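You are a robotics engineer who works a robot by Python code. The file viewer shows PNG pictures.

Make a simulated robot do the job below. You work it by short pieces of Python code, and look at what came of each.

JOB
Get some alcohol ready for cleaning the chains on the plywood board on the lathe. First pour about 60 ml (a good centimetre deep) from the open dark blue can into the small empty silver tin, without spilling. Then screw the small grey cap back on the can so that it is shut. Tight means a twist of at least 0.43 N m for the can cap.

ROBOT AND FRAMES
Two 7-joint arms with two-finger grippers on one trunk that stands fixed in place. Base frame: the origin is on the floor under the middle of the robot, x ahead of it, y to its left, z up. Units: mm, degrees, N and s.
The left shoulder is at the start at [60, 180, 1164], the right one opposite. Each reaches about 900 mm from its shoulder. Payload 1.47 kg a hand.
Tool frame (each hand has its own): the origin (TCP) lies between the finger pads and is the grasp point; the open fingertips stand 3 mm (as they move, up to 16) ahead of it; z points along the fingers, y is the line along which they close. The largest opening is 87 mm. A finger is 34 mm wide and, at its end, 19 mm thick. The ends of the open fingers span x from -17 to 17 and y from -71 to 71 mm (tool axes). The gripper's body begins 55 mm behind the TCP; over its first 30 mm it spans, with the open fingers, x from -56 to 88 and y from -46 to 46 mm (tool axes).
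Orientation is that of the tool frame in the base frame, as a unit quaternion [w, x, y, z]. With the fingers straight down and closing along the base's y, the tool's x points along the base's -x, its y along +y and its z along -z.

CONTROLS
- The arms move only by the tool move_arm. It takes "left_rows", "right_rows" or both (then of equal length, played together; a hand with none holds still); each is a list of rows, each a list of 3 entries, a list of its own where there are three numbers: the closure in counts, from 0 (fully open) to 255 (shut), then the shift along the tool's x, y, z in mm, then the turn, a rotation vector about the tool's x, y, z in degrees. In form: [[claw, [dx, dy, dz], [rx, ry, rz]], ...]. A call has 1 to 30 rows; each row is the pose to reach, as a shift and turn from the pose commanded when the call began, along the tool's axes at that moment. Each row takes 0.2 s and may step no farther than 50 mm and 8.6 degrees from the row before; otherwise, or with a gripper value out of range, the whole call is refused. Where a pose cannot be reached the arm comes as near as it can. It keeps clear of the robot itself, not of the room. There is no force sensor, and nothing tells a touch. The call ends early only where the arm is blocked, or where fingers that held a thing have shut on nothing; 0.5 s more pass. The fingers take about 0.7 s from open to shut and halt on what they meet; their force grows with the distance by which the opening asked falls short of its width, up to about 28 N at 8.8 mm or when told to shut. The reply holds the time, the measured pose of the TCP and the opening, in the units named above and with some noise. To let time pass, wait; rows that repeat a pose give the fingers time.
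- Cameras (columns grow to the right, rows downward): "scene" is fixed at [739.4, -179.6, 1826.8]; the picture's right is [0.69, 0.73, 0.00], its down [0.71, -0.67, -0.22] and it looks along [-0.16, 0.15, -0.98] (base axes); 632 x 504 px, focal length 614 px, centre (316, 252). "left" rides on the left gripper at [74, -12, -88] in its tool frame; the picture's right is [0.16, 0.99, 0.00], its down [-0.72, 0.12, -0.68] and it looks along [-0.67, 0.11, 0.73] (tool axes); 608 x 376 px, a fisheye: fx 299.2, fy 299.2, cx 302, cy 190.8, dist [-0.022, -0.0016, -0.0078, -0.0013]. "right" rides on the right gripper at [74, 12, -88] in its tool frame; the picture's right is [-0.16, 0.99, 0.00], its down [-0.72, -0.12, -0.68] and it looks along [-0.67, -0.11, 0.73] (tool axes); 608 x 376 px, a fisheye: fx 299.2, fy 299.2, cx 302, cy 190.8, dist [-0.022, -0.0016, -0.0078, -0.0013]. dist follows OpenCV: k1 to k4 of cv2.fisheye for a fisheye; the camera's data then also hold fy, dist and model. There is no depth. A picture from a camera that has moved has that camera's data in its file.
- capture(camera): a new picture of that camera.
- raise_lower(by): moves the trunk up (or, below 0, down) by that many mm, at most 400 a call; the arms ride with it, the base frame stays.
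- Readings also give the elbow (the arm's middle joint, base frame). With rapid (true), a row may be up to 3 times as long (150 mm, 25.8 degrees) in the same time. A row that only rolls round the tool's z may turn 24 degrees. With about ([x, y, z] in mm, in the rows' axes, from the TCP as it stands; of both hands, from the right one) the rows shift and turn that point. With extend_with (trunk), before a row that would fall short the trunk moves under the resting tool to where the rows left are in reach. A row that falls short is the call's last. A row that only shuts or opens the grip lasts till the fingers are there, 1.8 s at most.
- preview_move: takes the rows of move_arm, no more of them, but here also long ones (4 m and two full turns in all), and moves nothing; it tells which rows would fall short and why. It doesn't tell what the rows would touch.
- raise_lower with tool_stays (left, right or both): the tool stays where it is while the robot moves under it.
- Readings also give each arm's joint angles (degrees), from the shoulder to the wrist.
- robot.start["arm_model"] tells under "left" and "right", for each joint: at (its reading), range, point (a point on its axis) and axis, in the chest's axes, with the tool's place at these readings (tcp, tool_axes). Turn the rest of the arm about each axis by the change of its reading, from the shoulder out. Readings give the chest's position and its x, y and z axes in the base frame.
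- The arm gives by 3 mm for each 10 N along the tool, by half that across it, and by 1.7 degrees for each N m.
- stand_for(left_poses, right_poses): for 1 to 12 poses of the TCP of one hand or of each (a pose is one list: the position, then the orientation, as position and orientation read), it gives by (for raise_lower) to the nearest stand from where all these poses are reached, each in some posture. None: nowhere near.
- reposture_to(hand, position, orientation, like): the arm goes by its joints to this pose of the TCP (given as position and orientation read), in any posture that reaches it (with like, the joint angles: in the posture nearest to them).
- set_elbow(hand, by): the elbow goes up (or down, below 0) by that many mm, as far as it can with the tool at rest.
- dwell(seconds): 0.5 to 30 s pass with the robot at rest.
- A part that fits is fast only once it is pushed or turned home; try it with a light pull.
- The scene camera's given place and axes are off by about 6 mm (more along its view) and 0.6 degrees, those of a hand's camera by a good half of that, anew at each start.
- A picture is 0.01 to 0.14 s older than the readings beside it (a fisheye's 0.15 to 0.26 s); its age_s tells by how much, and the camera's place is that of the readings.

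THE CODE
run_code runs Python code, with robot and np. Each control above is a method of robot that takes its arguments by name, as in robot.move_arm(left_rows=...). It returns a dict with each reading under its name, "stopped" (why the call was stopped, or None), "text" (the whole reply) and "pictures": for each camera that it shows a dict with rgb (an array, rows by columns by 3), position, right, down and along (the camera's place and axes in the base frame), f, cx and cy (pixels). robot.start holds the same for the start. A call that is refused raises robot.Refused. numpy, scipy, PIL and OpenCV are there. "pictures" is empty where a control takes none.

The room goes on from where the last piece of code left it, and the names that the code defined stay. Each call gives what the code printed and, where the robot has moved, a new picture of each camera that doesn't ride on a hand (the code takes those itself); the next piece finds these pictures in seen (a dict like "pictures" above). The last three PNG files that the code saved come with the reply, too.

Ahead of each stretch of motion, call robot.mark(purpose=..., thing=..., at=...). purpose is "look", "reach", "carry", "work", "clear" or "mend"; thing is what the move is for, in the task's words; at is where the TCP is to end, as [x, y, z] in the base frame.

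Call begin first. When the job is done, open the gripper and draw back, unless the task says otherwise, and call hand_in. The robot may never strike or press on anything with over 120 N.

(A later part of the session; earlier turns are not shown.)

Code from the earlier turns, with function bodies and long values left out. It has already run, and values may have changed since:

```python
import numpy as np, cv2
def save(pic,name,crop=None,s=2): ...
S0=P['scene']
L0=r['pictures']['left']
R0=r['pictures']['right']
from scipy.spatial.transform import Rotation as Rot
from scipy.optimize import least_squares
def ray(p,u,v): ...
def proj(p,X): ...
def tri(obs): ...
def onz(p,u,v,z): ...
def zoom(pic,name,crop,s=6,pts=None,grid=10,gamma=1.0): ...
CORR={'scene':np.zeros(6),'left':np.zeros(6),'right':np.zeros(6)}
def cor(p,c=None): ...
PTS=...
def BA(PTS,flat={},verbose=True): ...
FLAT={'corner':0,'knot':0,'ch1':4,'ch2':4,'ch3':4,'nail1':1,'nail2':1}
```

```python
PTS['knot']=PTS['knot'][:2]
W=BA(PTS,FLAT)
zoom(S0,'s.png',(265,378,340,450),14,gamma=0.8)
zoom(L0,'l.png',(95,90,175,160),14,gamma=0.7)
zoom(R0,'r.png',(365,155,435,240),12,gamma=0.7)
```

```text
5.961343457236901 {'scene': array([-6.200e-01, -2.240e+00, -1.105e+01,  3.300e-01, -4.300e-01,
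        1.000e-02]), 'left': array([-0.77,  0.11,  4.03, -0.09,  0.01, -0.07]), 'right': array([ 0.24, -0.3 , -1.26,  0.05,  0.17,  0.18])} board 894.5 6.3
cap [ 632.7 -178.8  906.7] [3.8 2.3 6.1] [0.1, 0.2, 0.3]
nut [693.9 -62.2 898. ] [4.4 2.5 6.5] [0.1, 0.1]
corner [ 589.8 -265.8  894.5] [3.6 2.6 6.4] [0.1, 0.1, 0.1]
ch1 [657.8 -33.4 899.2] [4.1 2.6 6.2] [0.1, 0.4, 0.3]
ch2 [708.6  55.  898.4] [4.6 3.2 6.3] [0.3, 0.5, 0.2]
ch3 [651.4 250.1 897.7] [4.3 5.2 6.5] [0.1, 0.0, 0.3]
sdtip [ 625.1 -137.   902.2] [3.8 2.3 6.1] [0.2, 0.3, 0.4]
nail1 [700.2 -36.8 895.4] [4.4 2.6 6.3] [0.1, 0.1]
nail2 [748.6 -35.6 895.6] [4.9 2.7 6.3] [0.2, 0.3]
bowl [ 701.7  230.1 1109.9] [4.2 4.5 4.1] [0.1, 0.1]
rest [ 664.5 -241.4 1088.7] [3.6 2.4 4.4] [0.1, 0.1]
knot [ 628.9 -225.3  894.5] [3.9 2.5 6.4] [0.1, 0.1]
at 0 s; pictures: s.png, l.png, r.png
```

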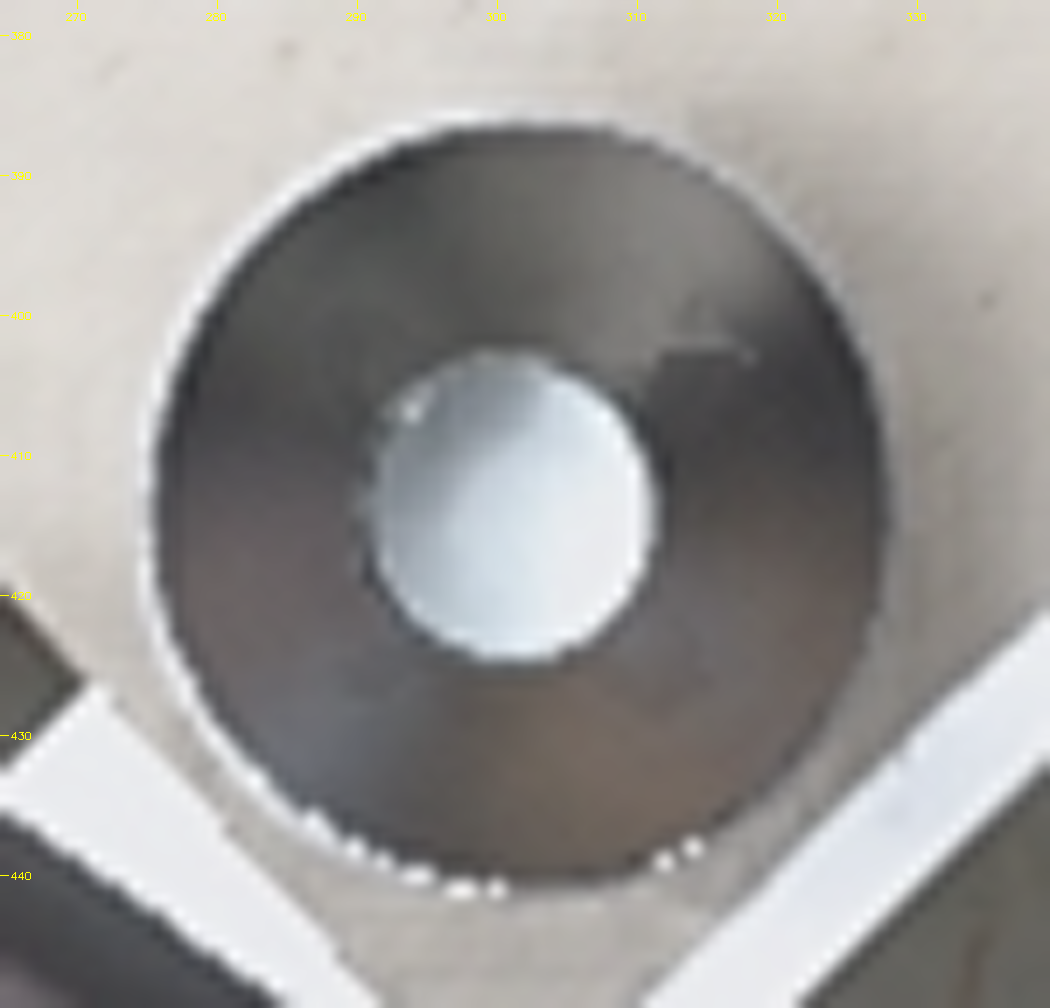

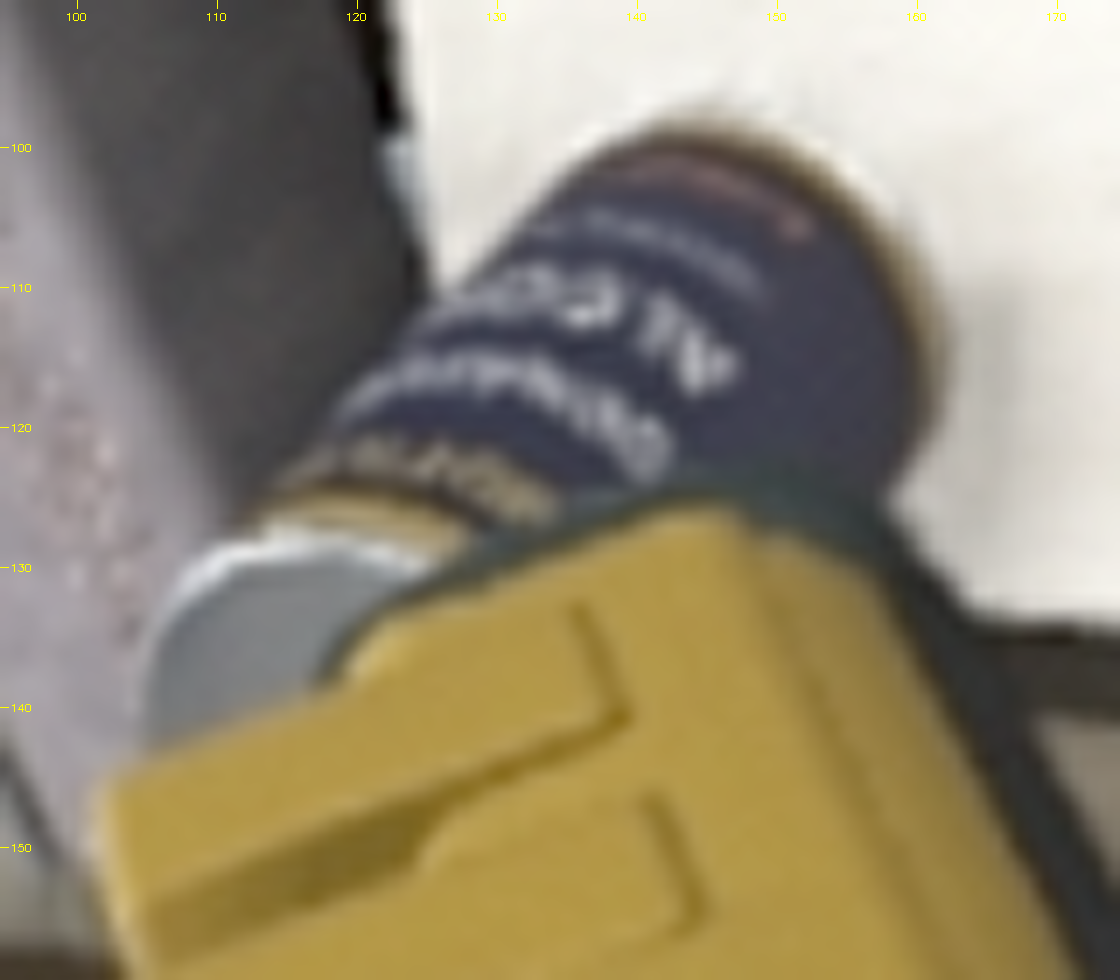

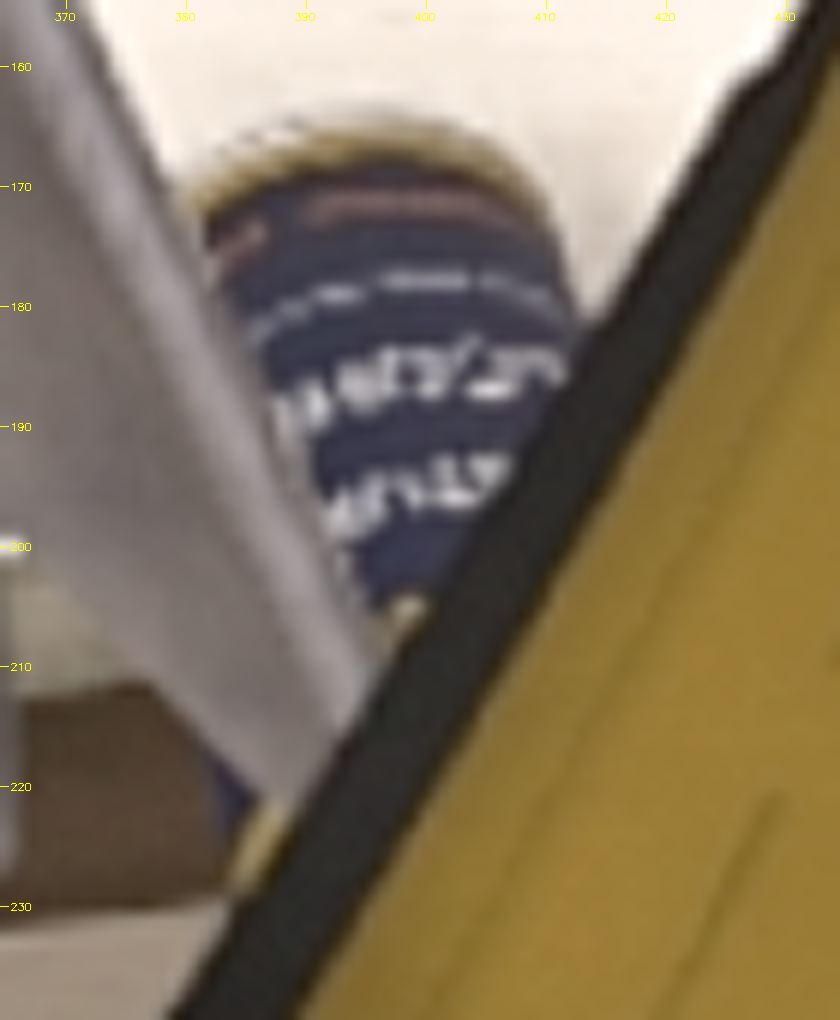

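```python
def circ(c,r,z,n=180):
    a=np.linspace(0,2*np.pi,n,endpoint=False);return np.c_[c[0]+r*np.cos(a),c[1]+r*np.sin(a),np.full(n,z)]
def rr(p,uv,c,r,z):
    out=[]
    for u,v in uv:
        o,d=ray(cor(p),u,v);X=o+d*(z-o[2])/d[2];out.append(np.hypot(*(X[:2]-c))-r)
    return out
zb=894.5
sTop=[(302,386),(328.6,414),(302,441.5),(274.6,413),(282.5,393.5),(321,394),(321.5,433.5),(282.5,433.5)]
lTop=[(104.3,140),(106,133.5),(110,129),(116,127.3),(122,128.2)]
lBot=[(144,97.5),(150,98.5),(156,103),(160.5,109),(162.3,115)]
rBot=[(382,167.7),(388,164.7),(396,163.3),(403,164.8),(408,168)]
f=lambda x:np.r_[rr(S0,sTop,x[:2],x[2],x[3]),rr(L0,lTop,x[:2],x[2],x[3]),rr(L0,lBot,x[:2],x[2],zb),rr(R0,rBot,x[:2],x[2],zb)]
s=least_squares(f,[750,-220,35,1020]);print('can',s.x,s.fun.round(1));can=s.x
sT=[(393.7,305),(451.3,305),(422.5,276.7),(422,334.3)]
lT=[(232.5,139),(279.3,141),(256,119.7),(256,160.3)]
rT=[(527.8,179),(517,169.5),(503,203),(520,195.5),(500,178.5)]
f=lambda x:np.r_[rr(S0,sT,x[:2],x[2],x[3]),rr(L0,lT,x[:2],x[2],x[3]),rr(R0,rT,x[:2],x[2],x[3])]
s=least_squares(f,[750,15,42,950]);print('tin',s.x,s.fun.round(1));tin=s.x
print('cap r',np.linalg.norm(onz(cor(S0),262.2,340.3,907)-onz(cor(S0),283.8,340.3,907))/2)
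print('mouth r',np.linalg.norm(onz(cor(S0),291.3,413.6,1050)-onz(cor(S0),311.5,413.6,1050))/2, onz(cor(S0),301.3,413.6,1050))
for n,(u,v,z) in dict(restA=(60,286,1089),restB=(240,383,1089),restC=(238,387,1080),banjo1=(308,465,955),banjo2=(185,380,955),post=(175,327,955),post2=(195,350,955),bc=(301,457,894)).items(): print(n,onz(cor(S0),u,v,z))
print(tri([(cor(S0),310,474),(cor(R0),364,228)]))
for uv in [(464,105),(560,95),(612,195),(585,216),(480,76)]:
    o,d=ray(cor(S0),*uv);print(uv,(o+d*(220-o[1])/d[1]).round())
zoom(L0,'l.png',(90,80,300,180),6,pts=np.r_[proj(cor(L0),circ(can,can[2],can[3])),proj(cor(L0),circ(can,can[2],zb)),proj(cor(L0),circ(tin,tin[2],tin[3])),proj(cor(L0),circ(tin,tin[2],zb))])
```

```text
can [ 740.48999489 -216.09100055   35.44038456 1007.50297822] [ 0.2  0.1 -0.7 -0.3  0.7  0.6  0.6 -0.6  1.   0.1  0.3  0.3  0.3 -1.7
 -1.5 -2.5 -1.4  0.  -0.5  0.4  1.4  1.4  1.7]
tin [748.8936182   14.95150594  42.55434934 944.89252284] [-0.6 -0.4 -0.2 -0.1 -0.9 -1.4 -0.1  0.7 -0.5  0.5 -1.5  2.7  1.8]
cap r 16.307436953733696
mouth r 12.59364919314491 [ 740.1 -214.2 1050. ]
restA [ 423.  -326.9 1089. ]
restB [ 664.  -241.9 1089. ]
restC [ 665.  -247.5 1080. ]
banjo1 [ 796.4 -257.8  955. ]
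banjo2 [ 594.4 -306.9  955. ]
post [ 527.6 -268.9  955. ]
post2 [ 572.2 -269.3  955. ]
bc [ 785.1 -263.1  894. ]
(array([ 808.9, -269.3,  937.7]), [3.9, 3.9])
(464, 105) [ 595.  220. 1076.]
(560, 95) [ 687.  220. 1234.]
(612, 195) [ 807.  220. 1157.]
(585, 216) [ 809.  220. 1078.]
(480, 76) [ 597.  220. 1156.]
at 0 s; pictures: l.png
```

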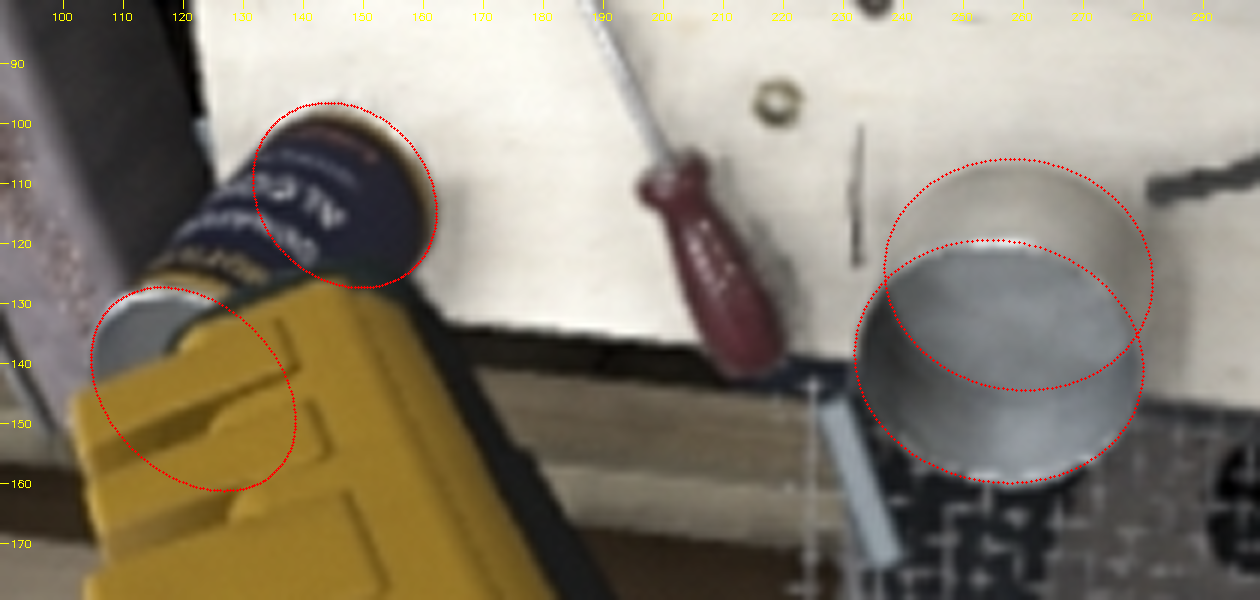

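```python
def Rq(q): return Rot.from_quat([q[1],q[2],q[3],q[0]]).as_matrix()
def qR(R): 
    q=Rot.from_matrix(R).as_quat();return [float(q[3]),float(q[0]),float(q[1]),float(q[2])]
st=robot.start
def toolpt(p,pos,R,u,v,x):
    o,d=ray(p,u,v);o=R.T@(o-pos);d=R.T@d
    return (o+d*(x-o[0])/d[0]).round(1)
pl=np.array(st['left_position']);Rl=Rq(st['left_orientation'])
pr=np.array(st['right_position']);Rr=Rq(st['right_orientation'])
for uv in [(158,127),(178,157),(210,210),(243,259),(457,168),(443,193),(420,232),(397,268),(103,146),(121,247),(138,305),(502,197),(487,318)]:
    print(uv,toolpt(L0,pl,Rl,*uv,17),toolpt(L0,pl,Rl,*uv,12))
zoom(L0,'l.png',(80,100,530,376),3,grid=20,gamma=0.7)
zoom(S0,'s.png',(270,0,440,130),7,gamma=0.7)
zoom(S0,'r.png',(0,220,120,370),7,gamma=0.7)
```

```text
(158, 127) [ 17.  -55.9  -1.9] [ 12.  -59.7   5.8]
(178, 157) [ 17.  -42.2 -18. ] [ 12.  -44.9 -11.8]
(210, 210) [ 17.  -27.  -38.1] [ 12.  -28.3 -33.6]
(243, 259) [ 17.  -16.7 -51.6] [ 12.  -17.  -48.3]
(457, 168) [17.  60.9 -2.2] [12.  67.4  5.4]
(443, 193) [ 17.   46.5 -19.5] [ 12.   51.7 -13.4]
(420, 232) [ 17.   31.  -38.3] [ 12.   34.8 -33.8]
(397, 268) [ 17.   20.7 -50.9] [ 12.   23.6 -47.5]
(103, 146) [ 17.  -72.5 -15.9] [ 12.  -77.8  -9.5]
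(121, 247) [ 17.  -46.6 -53.7] [ 12.  -49.6 -50.6]
(138, 305) [ 17.  -37.5 -67.2] [ 12.  -39.7 -65.3]
(502, 197) [ 17.   79.2 -16.5] [ 12.   87.3 -10.1]
(487, 318) [ 17.   45.1 -66.8] [ 12.   50.2 -64.9]
at 0 s; pictures: l.png, s.png, r.png
```

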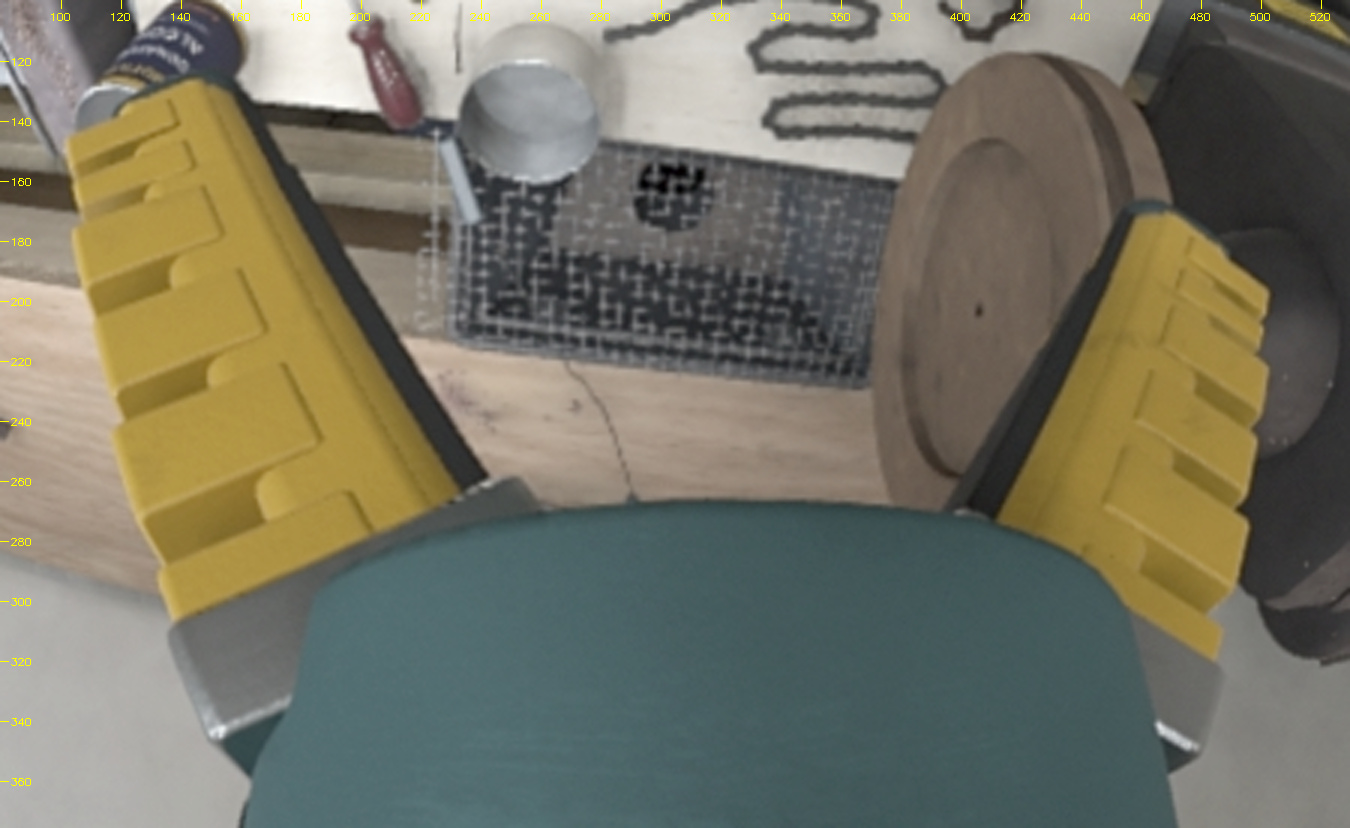

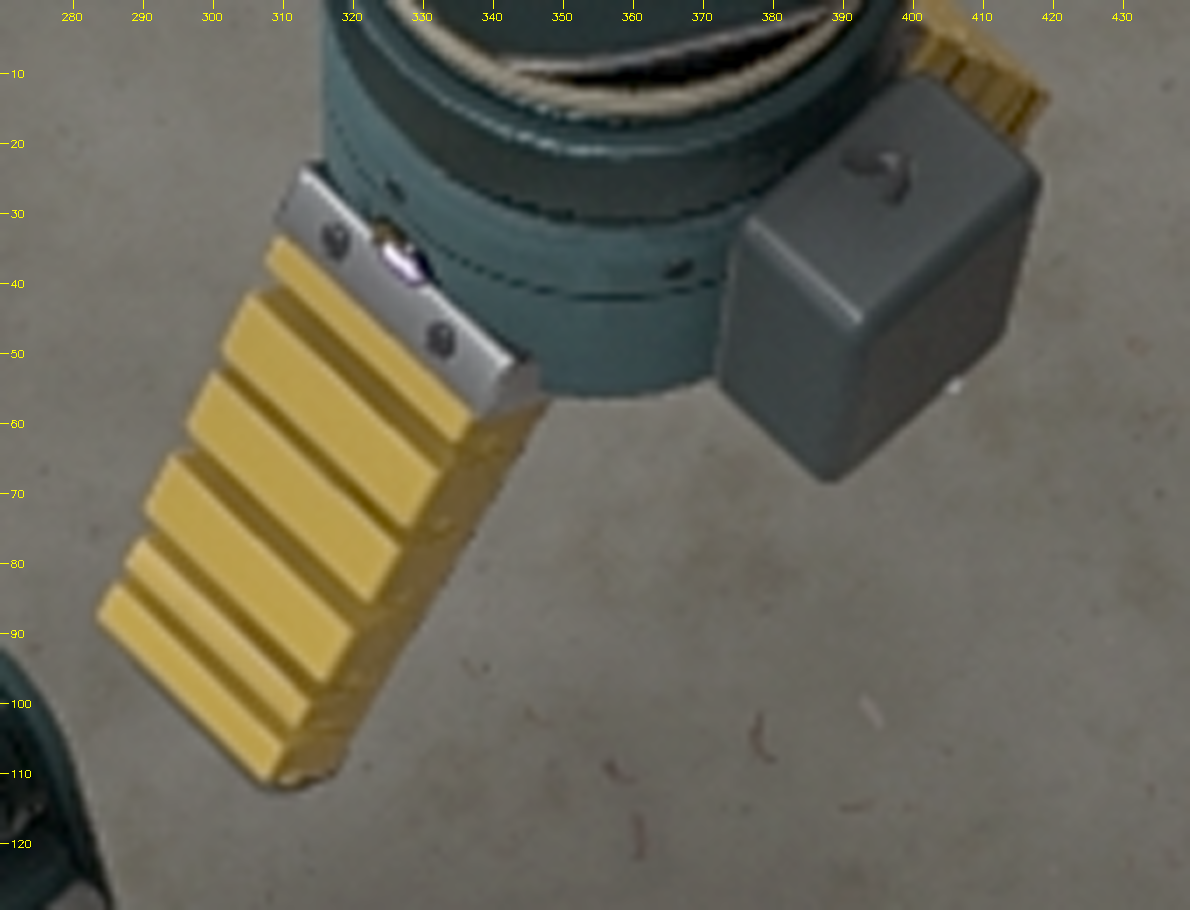

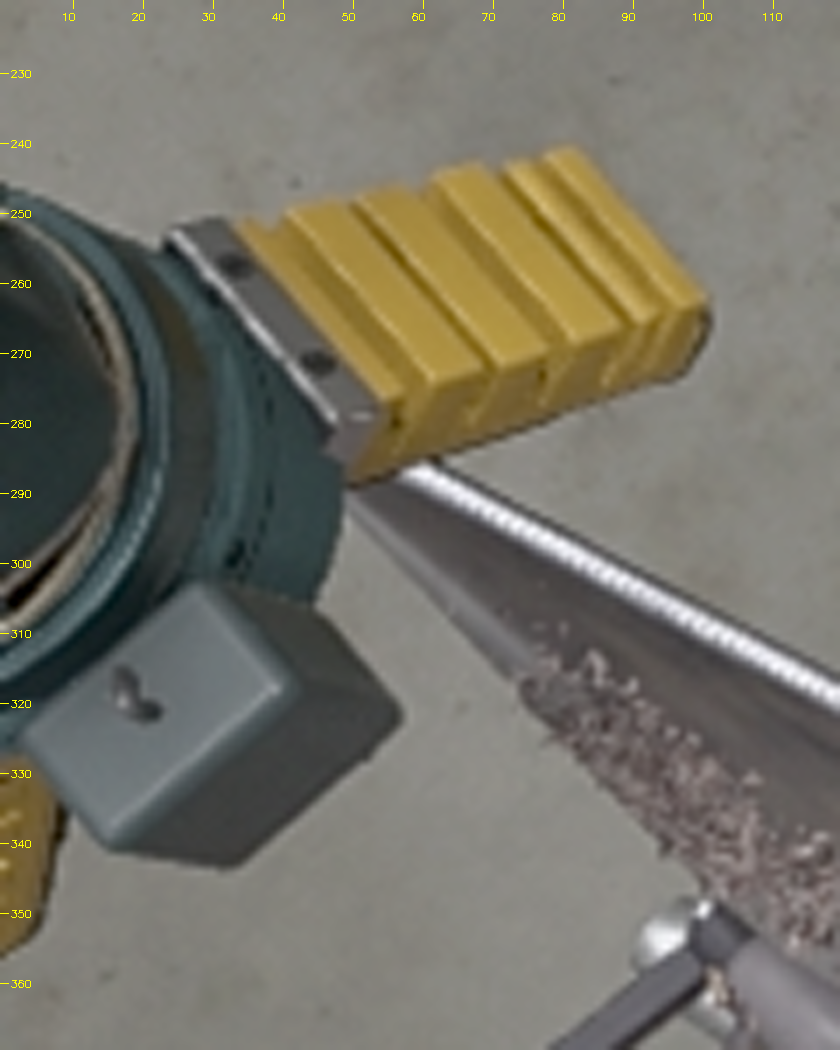

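```python
AM=robot.start['arm_model']
CH=np.array(st['chest position'])
def fk(h,q,ch=None):
    ch=CH if ch is None else ch
    m=AM[h];R=np.eye(3);t=np.zeros(3);pts=[];axs=[]
    for i in range(7):
        p=np.array(m['point'][i]);a=np.array(m['axis'][i]);a=a/np.linalg.norm(a)
        pts.append(R@p+t+ch);axs.append(R@a)
        Ri=Rot.from_rotvec(a*np.radians(q[i]-m['at'][i])).as_matrix()
        t=t+R@(p-Ri@p);R=R@Ri
    return R@np.array(m['tcp'])+t+ch,R@np.array(m['tool_axes']).T,np.array(pts),np.array(axs)
def ik(h,pos,R,q0,ch=None,w=0.02):
    rg=np.array(AM[h]['range']);q0=np.clip(np.array(q0,float),rg[:,0]+.1,rg[:,1]-.1)
    def f(q):
        p,Rm,_,_=fk(h,q,ch)
        return np.r_[p-pos,5*np.degrees(Rot.from_matrix(Rm@R.T).as_rotvec()),w*(q-q0)]
    s=least_squares(f,q0,bounds=(rg[:,0],rg[:,1]),max_nfev=60)
    return s.x,np.linalg.norm(s.fun[:6])
def Rz(a):return Rot.from_euler('z',a,degrees=True).as_matrix()
def Ry(a):return Rot.from_euler('y',a,degrees=True).as_matrix()
def Rx(a):return Rot.from_euler('x',a,degrees=True).as_matrix()
RH=np.array([[0,0,1],[0,-1,0],[1,0,0.]]) # x up, z ahead
RD=np.diag([-1,1,-1.])
np.set_printoptions(suppress=True,linewidth=160)
def side(yaw,roll=0,pitch=0): return Rz(yaw)@Ry(pitch)@RH@Rz(roll)
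for yaw in (-15,-30,-50):
    R=side(yaw);p=np.array([740.5,-216,974])-18*R[:,2]
    print('yaw',yaw)
    for q0 in ([-30,60,0,60,0,-40,160],[-30,60,0,60,0,-40,-160],[-30,60,0,60,150,40,0],[-30,60,0,60,-150,40,0],[-10,80,60,60,120,40,0],[-10,80,-60,60,-120,40,0]):
        q,e=ik('left',p,R,q0);print(q.round(),round(e,1),fk('left',q)[2][3].round())
print('pour')
for yaw in (-15,0,15):
  for roll in (0,40,80):
    R=side(yaw,roll);p=np.array([730,100,1000])
    for q0 in ([-30,60,0,60,0,-40,160-roll],[-30,60,0,60,0,-40,-160],[-10,80,60,60,120,40,0],[-10,80,-60,60,-120,40,0]):
        q,e=ik('left',p,R,q0);print(yaw,roll,q.round(),round(e,1),fk('left',q)[2][3].round())
```

```text
yaw -15
[-28.  85.  -0.  70.  16. -61. 154.] 0.0 [ 382.   14. 1218.]
[ -54.   96.  -45.   70.   39.  -46. -172.] 0.0 [ 291. -103. 1198.]
[  2. 101.  53.  70. 164.  61. -68.] 0.0 [ 414.  133. 1085.]
[ -36.   86.  -13.   70. -157.   58.  -16.] 0.0 [ 360.  -22. 1226.]
[  2. 101.  53.  70. 164.  61. -68.] 0.0 [ 414.  133. 1085.]
[ -53.   94.  -41.   70. -143.   48.    5.] 0.0 [ 299.  -96. 1204.]
yaw -30
[-23.  82.  -1.  73.  -7. -56. 166.] 0.0 [ 397.   49. 1224.]
[ -39.   86.  -27.   73.    4.  -56. -172.] 0.0 [ 353.  -30. 1230.]
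[ -8.  85.  22.  73. 164.  53. -33.] 0.0 [ 420.  115. 1184.]
[ -54.   98.  -53.   73. -164.   53.   32.] 0.0 [ 295. -101. 1186.]
[ -2.  88.  32.  73. 160.  50. -42.] 0.0 [ 424.  139. 1158.]
[ -54.   98.  -53.   73. -164.   53.   32.] 0.0 [ 295. -101. 1186.]
yaw -50
[ -1.  85.  25.  68. -54. -39. 172.] 0.0 [ 425.  155. 1169.]
[ -25.   83.  -15.   68.  -34.  -56. -164.] 0.0 [ 397.   47. 1220.]
[-17.  82.  -2.  68. 139.  52.   9.] 0.0 [ 410.   83. 1213.]
[ -52.  118.  -87.   67. -164.   65.   68.] 8.0 [ 287.  -96. 1081.]
[  4.  89.  36.  68. 122.  33. -15.] 0.0 [ 425.  177. 1141.]
[ -52.  118.  -87.   67. -164.   65.   68.] 8.0 [ 287.  -96. 1081.]
pour
-15 0 [ -2.  62.  -7.  99. -17. -68. 172.] 0.0 [ 399.  220. 1297.]
-15 0 [ -17.   66.  -27.   99.  -11.  -72. -172.] 0.0 [ 396.  138. 1304.]
-15 0 [ 23.  66.  26.  99. 155.  59. -33.] 0.0 [ 384.  332. 1236.]
-15 0 [ -46.  108.  -81.   99. -164.   69.   66.] 0.0 [ 325.  -72. 1131.]
-15 40 [ -3.  62.  -9.  99. -17. -68. 134.] 0.0 [ 399.  212. 1299.]
-15 40 [ -42.   92.  -66.   99.    8.  -73. -172.] 0.0 [ 354.  -34. 1211.]
-15 40 [ 13.  62.  12.  99. 158.  63. -62.] 0.0 [ 393.  289. 1268.]
-15 40 [ -46.  108.  -81.   99. -164.   69.   26.] 0.0 [ 325.  -72. 1131.]
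-15 80 [ -3.  62.  -9.  99. -17. -68.  94.] 0.0 [ 399.  212. 1299.]
-15 80 [ -47.  118.  -94.  100.   13.  -65. -172.] 31.8 [ 306.  -78. 1079.]
-15 80 [  16.   63.   17.   99.  157.   62. -106.] 0.1 [ 391.  304. 1259.]
-15 80 [ -46.  108.  -81.   99. -164.   69.  -14.] 0.0 [ 325.  -72. 1131.]
0 0 [-10.  64. -10.  99.   6. -72. 167.] 0.0 [ 400.  172. 1300.]
0 0 [ -28.   71.  -34.   99.   14.  -69. -172.] 0.0 [ 382.   68. 1298.]
0 0 [ 34.  79.  48.  99. 164.  68. -63.] 0.0 [ 377.  361. 1143.]
0 0 [ -37.   78.  -46.   99. -161.   66.   20.] 0.0 [ 366.   14. 1278.]
0 40 [-10.  64. -10.  99.   6. -72. 127.] 0.0 [ 400.  172. 1300.]
0 40 [ -50.   99.  -70.   99.   26.  -55. -172.] 0.0 [ 318.  -80. 1184.]
0 40 [  34.   79.   48.   99.  164.   68. -103.] 0.0 [ 377.  361. 1143.]
0 40 [ -45.   89.  -60.   99. -157.   60.   -5.] 0.0 [ 341.  -44. 1234.]
0 80 [-10.  64. -10.  99.   6. -72.  87.] 0.0 [ 400.  172. 1300.]
0 80 [ -54.  118.  -92.  101.   13.  -45. -172.] 35.5 [ 279. -104. 1087.]
0 80 [  34.   79.   48.   99.  164.   68. -143.] 0.1 [ 377.  361. 1143.]
0 80 [ -51.  102.  -73.   99. -154.   54.  -28.] 0.0 [ 312.  -87. 1168.]
15 0 [-15.  67. -10.  95.  27. -75. 161.] 0.0 [ 400.  136. 1293.]
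15 0 [ -41.   81.  -46.   95.   42.  -58. -172.] 0.0 [ 352.  -14. 1271.]
15 0 [ 34.  92.  60.  95. 164.  81. -79.] 0.0 [ 379.  335. 1075.]
15 0 [ -42.   82.  -48.   95. -137.   57.   10.] 0.0 [ 349.  -22. 1266.]
15 40 [-15.  67. -10.  95.  27. -75. 121.] 0.0 [ 400.  136. 1293.]
15 40 [ -57.  113.  -81.   95.   46.  -30. -172.] 0.0 [ 273. -115. 1117.]
15 40 [  34.   92.   60.   95.  164.   81. -119.] 0.0 [ 379.  335. 1075.]
15 40 [ -49.   91.  -59.   95. -134.   48.  -19.] 0.0 [ 323.  -68. 1227.]
15 80 [-15.  67. -10.  95.  27. -75.  81.] 0.0 [ 400.  136. 1293.]
15 80 [ -58.  118.  -91.   98.   13.  -23. -172.] 38.7 [ 261. -118. 1092.]
15 80 [  34.   92.   60.   95.  164.   81. -159.] 0.0 [ 379.  335. 1075.]
15 80 [ -55.  105.  -73.   95. -132.   36.  -43.] 0.0 [ 290. -106. 1160.]
at 0 s; pictures: none, as the robot has not moved
```

```python
from scipy.spatial.transform import Slerp
from scipy.interpolate import CubicSpline, PchipInterpolator
ST=dict(robot.start)
def upd(r,show=True):
    for k,v in r.items():
        if k not in('pictures',): ST[k]=v
    if show: print(r['text'])
    return r
def pose(h): return np.array(ST[h+'_position'],float),Rq(ST[h+'_orientation'])
CLAW={'left':0,'right':0}
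def torows(h,poses,base=None):
    p0,R0_=pose(h) if base is None else base
    return [[int(round(c)),[float(x) for x in (R0_.T@(np.array(p)-p0))],[float(x) for x in np.degrees(Rot.from_matrix(R0_.T@R).as_rotvec())]] for c,p,R in poses]
def path(h,pts,R1,claw=None,n=None,v=35,wv=6.5):
    p0,R0_=pose(h);c0=CLAW[h];claw=c0 if claw is None else claw
    P_=np.array([p0]+[np.array(p,float) for p in pts]);d=np.r_[0,np.cumsum(np.linalg.norm(np.diff(P_,axis=0),axis=1)+1e-6)]
    sp=PchipInterpolator(d/d[-1],P_);rv=Rot.from_matrix(R0_.T@R1).as_rotvec()
    if n is None: n=int(max(2,np.ceil(1.3*d[-1]/v),np.ceil(1.3*np.degrees(np.linalg.norm(rv))/wv)))
    out=[]
    for i in range(1,n+1):
        t=i/n;s=0.5*t+0.5*(3*t*t-2*t**3)
        out.append((c0+(claw-c0)*s,sp(s),R0_@Rot.from_rotvec(rv*s).as_matrix()))
    return out
def go(h,poses,**k):
    r=robot.move_arm(**{h+'_rows':torows(h,poses)},**k);CLAW[h]=poses[-1][0];return upd(r)
def cap_(c,n=1):
    ims=[]
    for i in range(n):
        r=robot.capture(camera=c);p=r['pictures'][c];ims.append(p)
    p=dict(ims[-1]);p['cam']=c
    p['rgbf']=np.mean([q['rgb'] for q in ims],0);p['rgb']=p['rgbf'].round().astype(np.uint8)
    for k in('position','right','down','along'): p[k]=np.mean([q[k] for q in ims],0)
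    if c!='scene': p['tcp']=pose(c)
    return p
print(robot.capture(camera='right').keys())
Rcap=Rz(-25)@RD
ps=path('right',[(560,-215,1175),(618,-152,1090)],Rcap,claw=100)
print(robot.preview_move(right_rows=torows('right',ps))['text'])
robot.mark(purpose='reach',thing='small grey cap',at=[633,-179,910])
go('right',ps)
R1=cap_('right',3);L1=cap_('left',3);S1=cap_('scene',3)
save(R1,'r.png');save(L1,'l.png')
```

```text
dict_keys(['stopped', 'text', 'taken', 'pictures'])
every row is in reach
time_s: 2.7
left_position: [525.6, 61.1, 1293.5]
left_orientation: [0.0, 0.0, 1.0, 0.0]
left_grip_width: 86.7
left_joint angles: [-25.0, 24.0, 0.7, 81.8, -18.4, 83.5, 29.3]
left_elbow: [228.3, 217.5, 1487.8]
right_position: [618.8, -151.7, 1090.1]
right_orientation: [0.0, 0.218, 0.976, -0.002]
right_grip_width: 54.4
right_joint angles: [-8.4, 39.7, -2.3, 83.8, -21.5, 60.8, 43.0]
right_elbow: [320.7, -233.0, 1416.5]
right joints allow a turn about the tool's z of: [180.0, -240.0]
trunk travel left (down, up): [-163.0, 67.0]
chest position: [30.1, -0.9, 1164.2]
chest axes: [[1.0, 0.0, -0.0001], [0.0, 1.0, -0.0001], [0.0001, 0.0001, 1.0]]
at 3 s; pictures: scene, r.png, l.png
```

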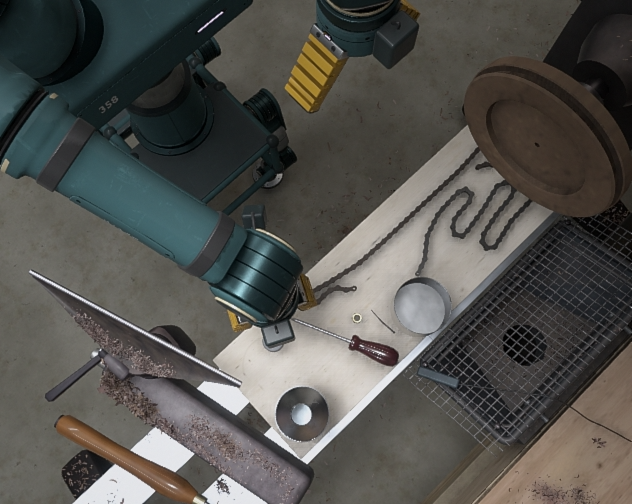

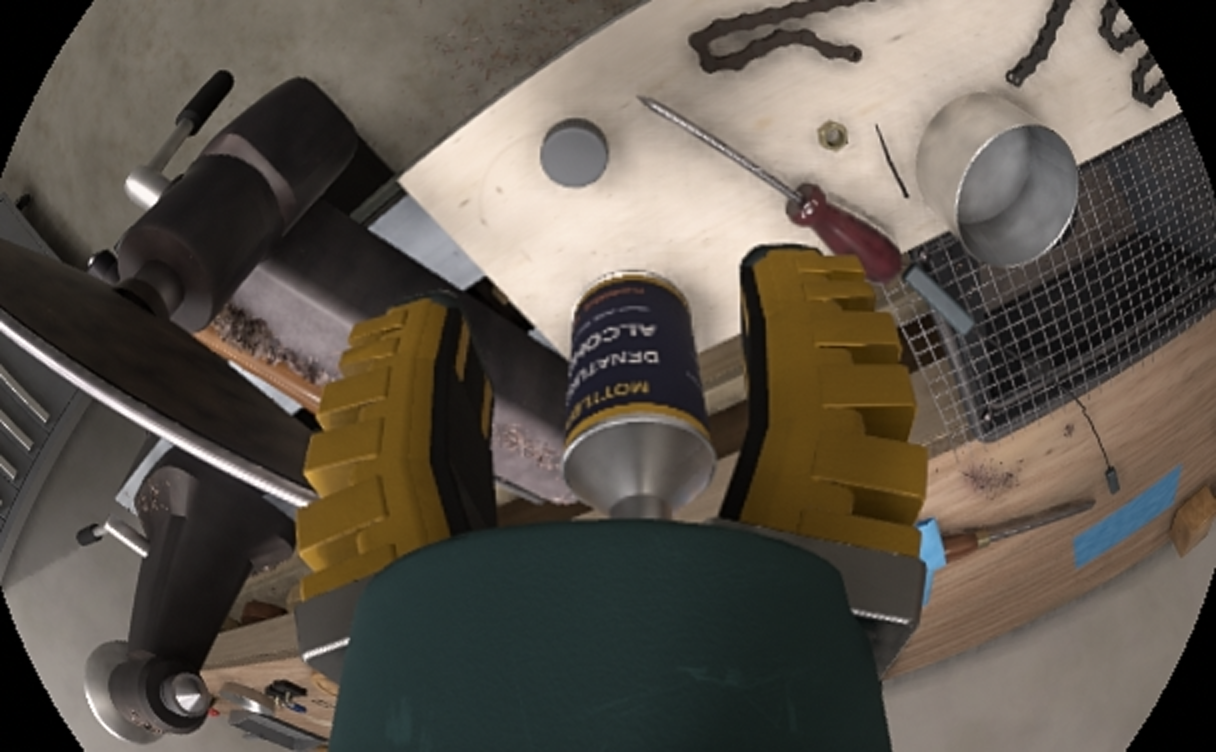

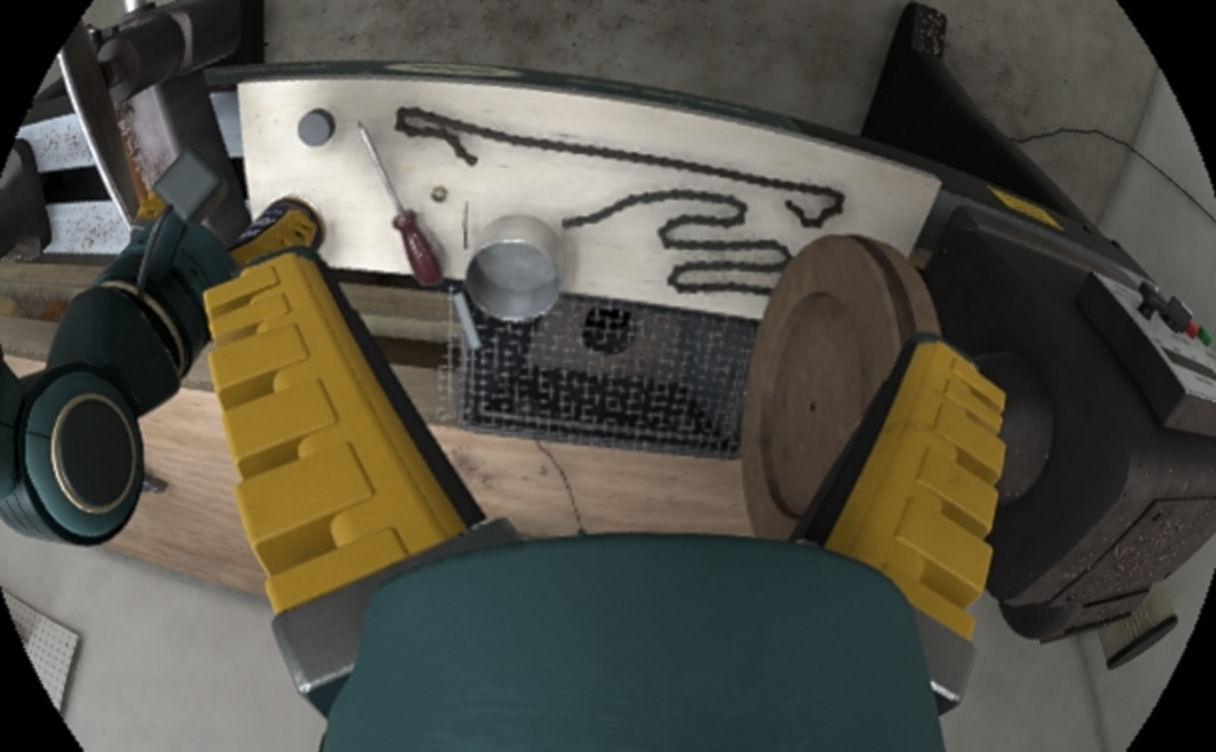

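```python
pr,Rr=pose('right')
for uv in [(232,152),(224,190),(219,230),(226,266),(371,130),(374,170),(374,215),(360,256)]:
    print(uv,toolpt(R1,pr,Rr,*uv,17),toolpt(R1,pr,Rr,*uv,14))
zoom(R1,'a.png',(185,0,385,130),6)
zoom(R1,'b.png',(385,0,585,150),6)
zoom(R1,'c.png',(130,110,400,290),5,gamma=0.6)
```

```text
(232, 152) [ 17.  -26.3   1.8] [ 14.  -28.2   6.4]
(224, 190) [ 17.  -25.1 -19.1] [ 14.  -26.9 -15.6]
(219, 230) [ 17.  -23.4 -35.7] [ 14.  -25.1 -33. ]
(226, 266) [ 17.  -19.2 -47.8] [ 14.  -20.7 -45.7]
(371, 130) [17.  24.9  4. ] [14.  25.7  8.8]
(374, 170) [ 17.   21.6 -18.3] [ 14.   22.3 -14.8]
(374, 215) [ 17.   18.5 -36.1] [ 14.   18.9 -33.4]
(360, 256) [ 17.   13.2 -48.1] [ 14.   13.5 -46.1]
at 3 s; pictures: a.png, b.png, c.png
```

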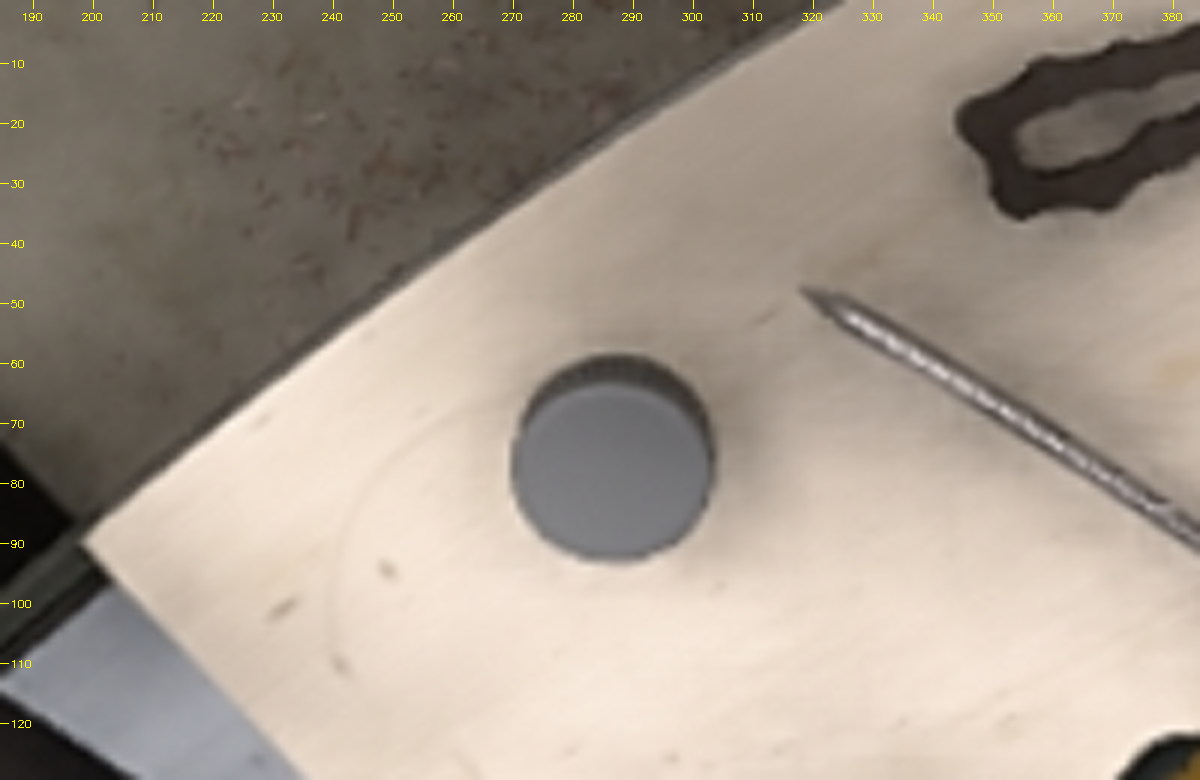

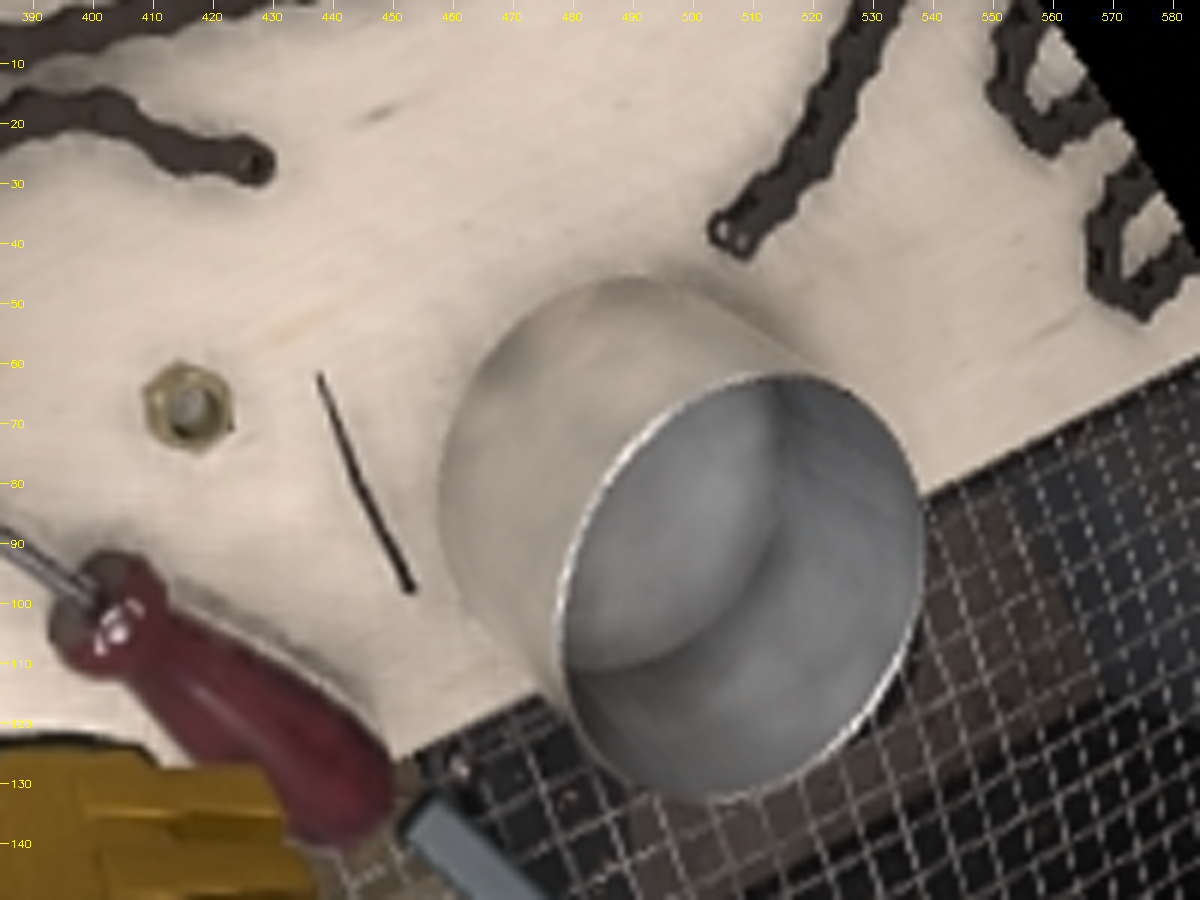

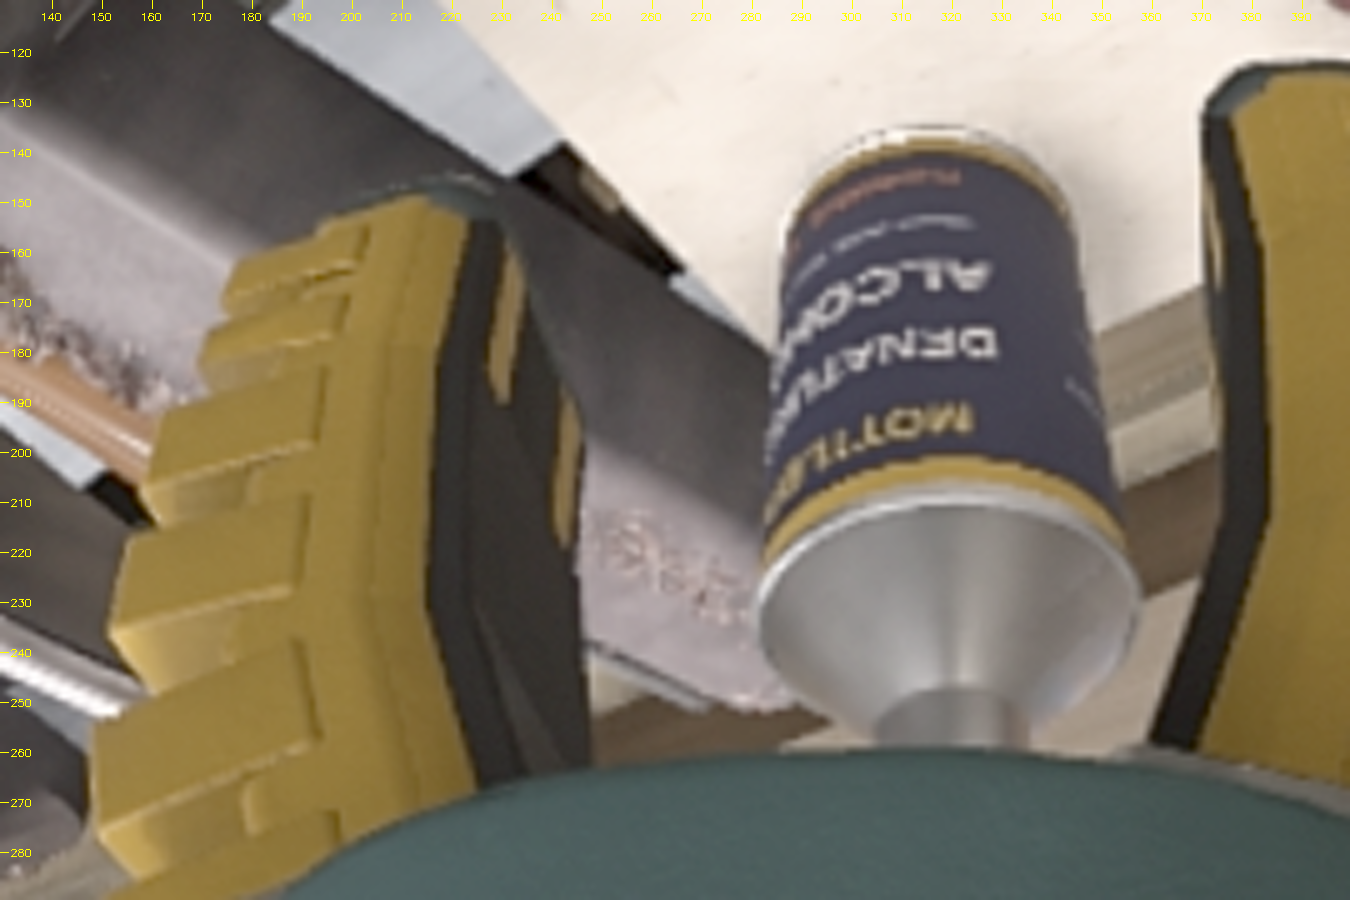

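```python
print(Rr.T@(R1['position']-pr), (Rr.T@np.c_[R1['right'],R1['down'],R1['along']]).T.round(4))
p0r=np.array(st['right_position']);print(RD.T@(R0['position']-p0r),(RD.T@np.c_[R0['right'],R0['down'],R0['along']]).T.round(4))
print(RD.T@(L1['position']-pose('left')[0]))
PTS['cap'].append((R1,286.3,78.2));PTS['nut'].append((R1,416,67.5));PTS['corner'].append((R1,197.8,89.5))
PTS['ch1'].append((R1,426.2,26.3));PTS['ch2'].append((R1,506.8,38.7));PTS['sdtip'].append((R1,317.7,47.5))
PTS['nail1'].append((R1,437.7,61.6));PTS['nail2'].append((R1,453,98));PTS['knot'].append((R1,249.2,94.5))
W=BA(PTS,FLAT)
print(fk('right',ST['right_joint angles'])[0],fk('right',ST['right_joint angles'])[2][5])
zoom(S1,'a.png',(150,180,340,370),6,gamma=0.7)
zoom(L1,'b.png',(0,60,170,290),5,gamma=0.6)
```

```text
[ 74.67524577   8.93688016 -86.80069033] [[-0.1579  0.9874 -0.001 ]
 [-0.7245 -0.1166 -0.6794]
 [-0.671  -0.1065  0.7337]]
[ 75.1  10.  -88.5] [[-0.1587  0.9873  0.0006]
 [-0.724  -0.116  -0.6799]
 [-0.6713 -0.1083  0.7333]]
[ 73.9 -12.5 -89. ]
11.352595647936171 {'scene': array([-2.33, -2.44, -9.16,  0.42, -0.6 ,  0.19]), 'left': array([-2.5 , -1.12,  1.89,  0.02, -0.13,  0.  ]), 'right': array([ 0.29, -0.7 , -7.82,  0.04, -0.16,  0.06])} board 897.4 3.5
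cap [ 628.3 -180.8  910.1] [1.8 1.8 3.2] [0.1, 0.3, 0.2, 0.1]
nut [689.5 -65.  900.9] [1.9 2.1 3.7] [0.1, 0.1, 0.1]
corner [ 585.3 -267.2  897.2] [1.9 1.8 3.2] [0.0, 0.2, 0.4, 0.4]
ch1 [653.6 -36.2 902.3] [1.9 2.2 3.6] [0.1, 0.4, 0.5, 0.1]
ch2 [704.3  51.7 901.4] [2.1 2.5 3.7] [0.3, 0.5, 0.3, 0.2]
ch3 [647.8 246.  900.3] [2.5 3.7 4. ] [0.1, 0.1, 0.6]
sdtip [ 620.4 -139.3  905.4] [1.9 1.9 3.4] [0.4, 0.5, 0.5, 0.4]
nail1 [695.8 -39.8 898.3] [1.9 2.2 3.6] [0.1, 0.2, 0.1]
nail2 [744.2 -38.8 899. ] [2.  2.2 3.7] [0.3, 0.4, 0.4]
bowl [ 698.7  226.4 1111.1] [2.4 3.5 3.3] [0.1, 0.1]
rest [ 660.3 -242.9 1090.7] [1.6 1.8 2.9] [0.0, 0.0]
knot [ 624.3 -226.8  897.2] [1.8 1.9 3.5] [0.1, 0.3, 0.3]
[ 617.99795313 -153.04720592 1090.88913408] [ 618.206162   -152.29737933 1283.28756029]
at 3 s; pictures: a.png, b.png
```

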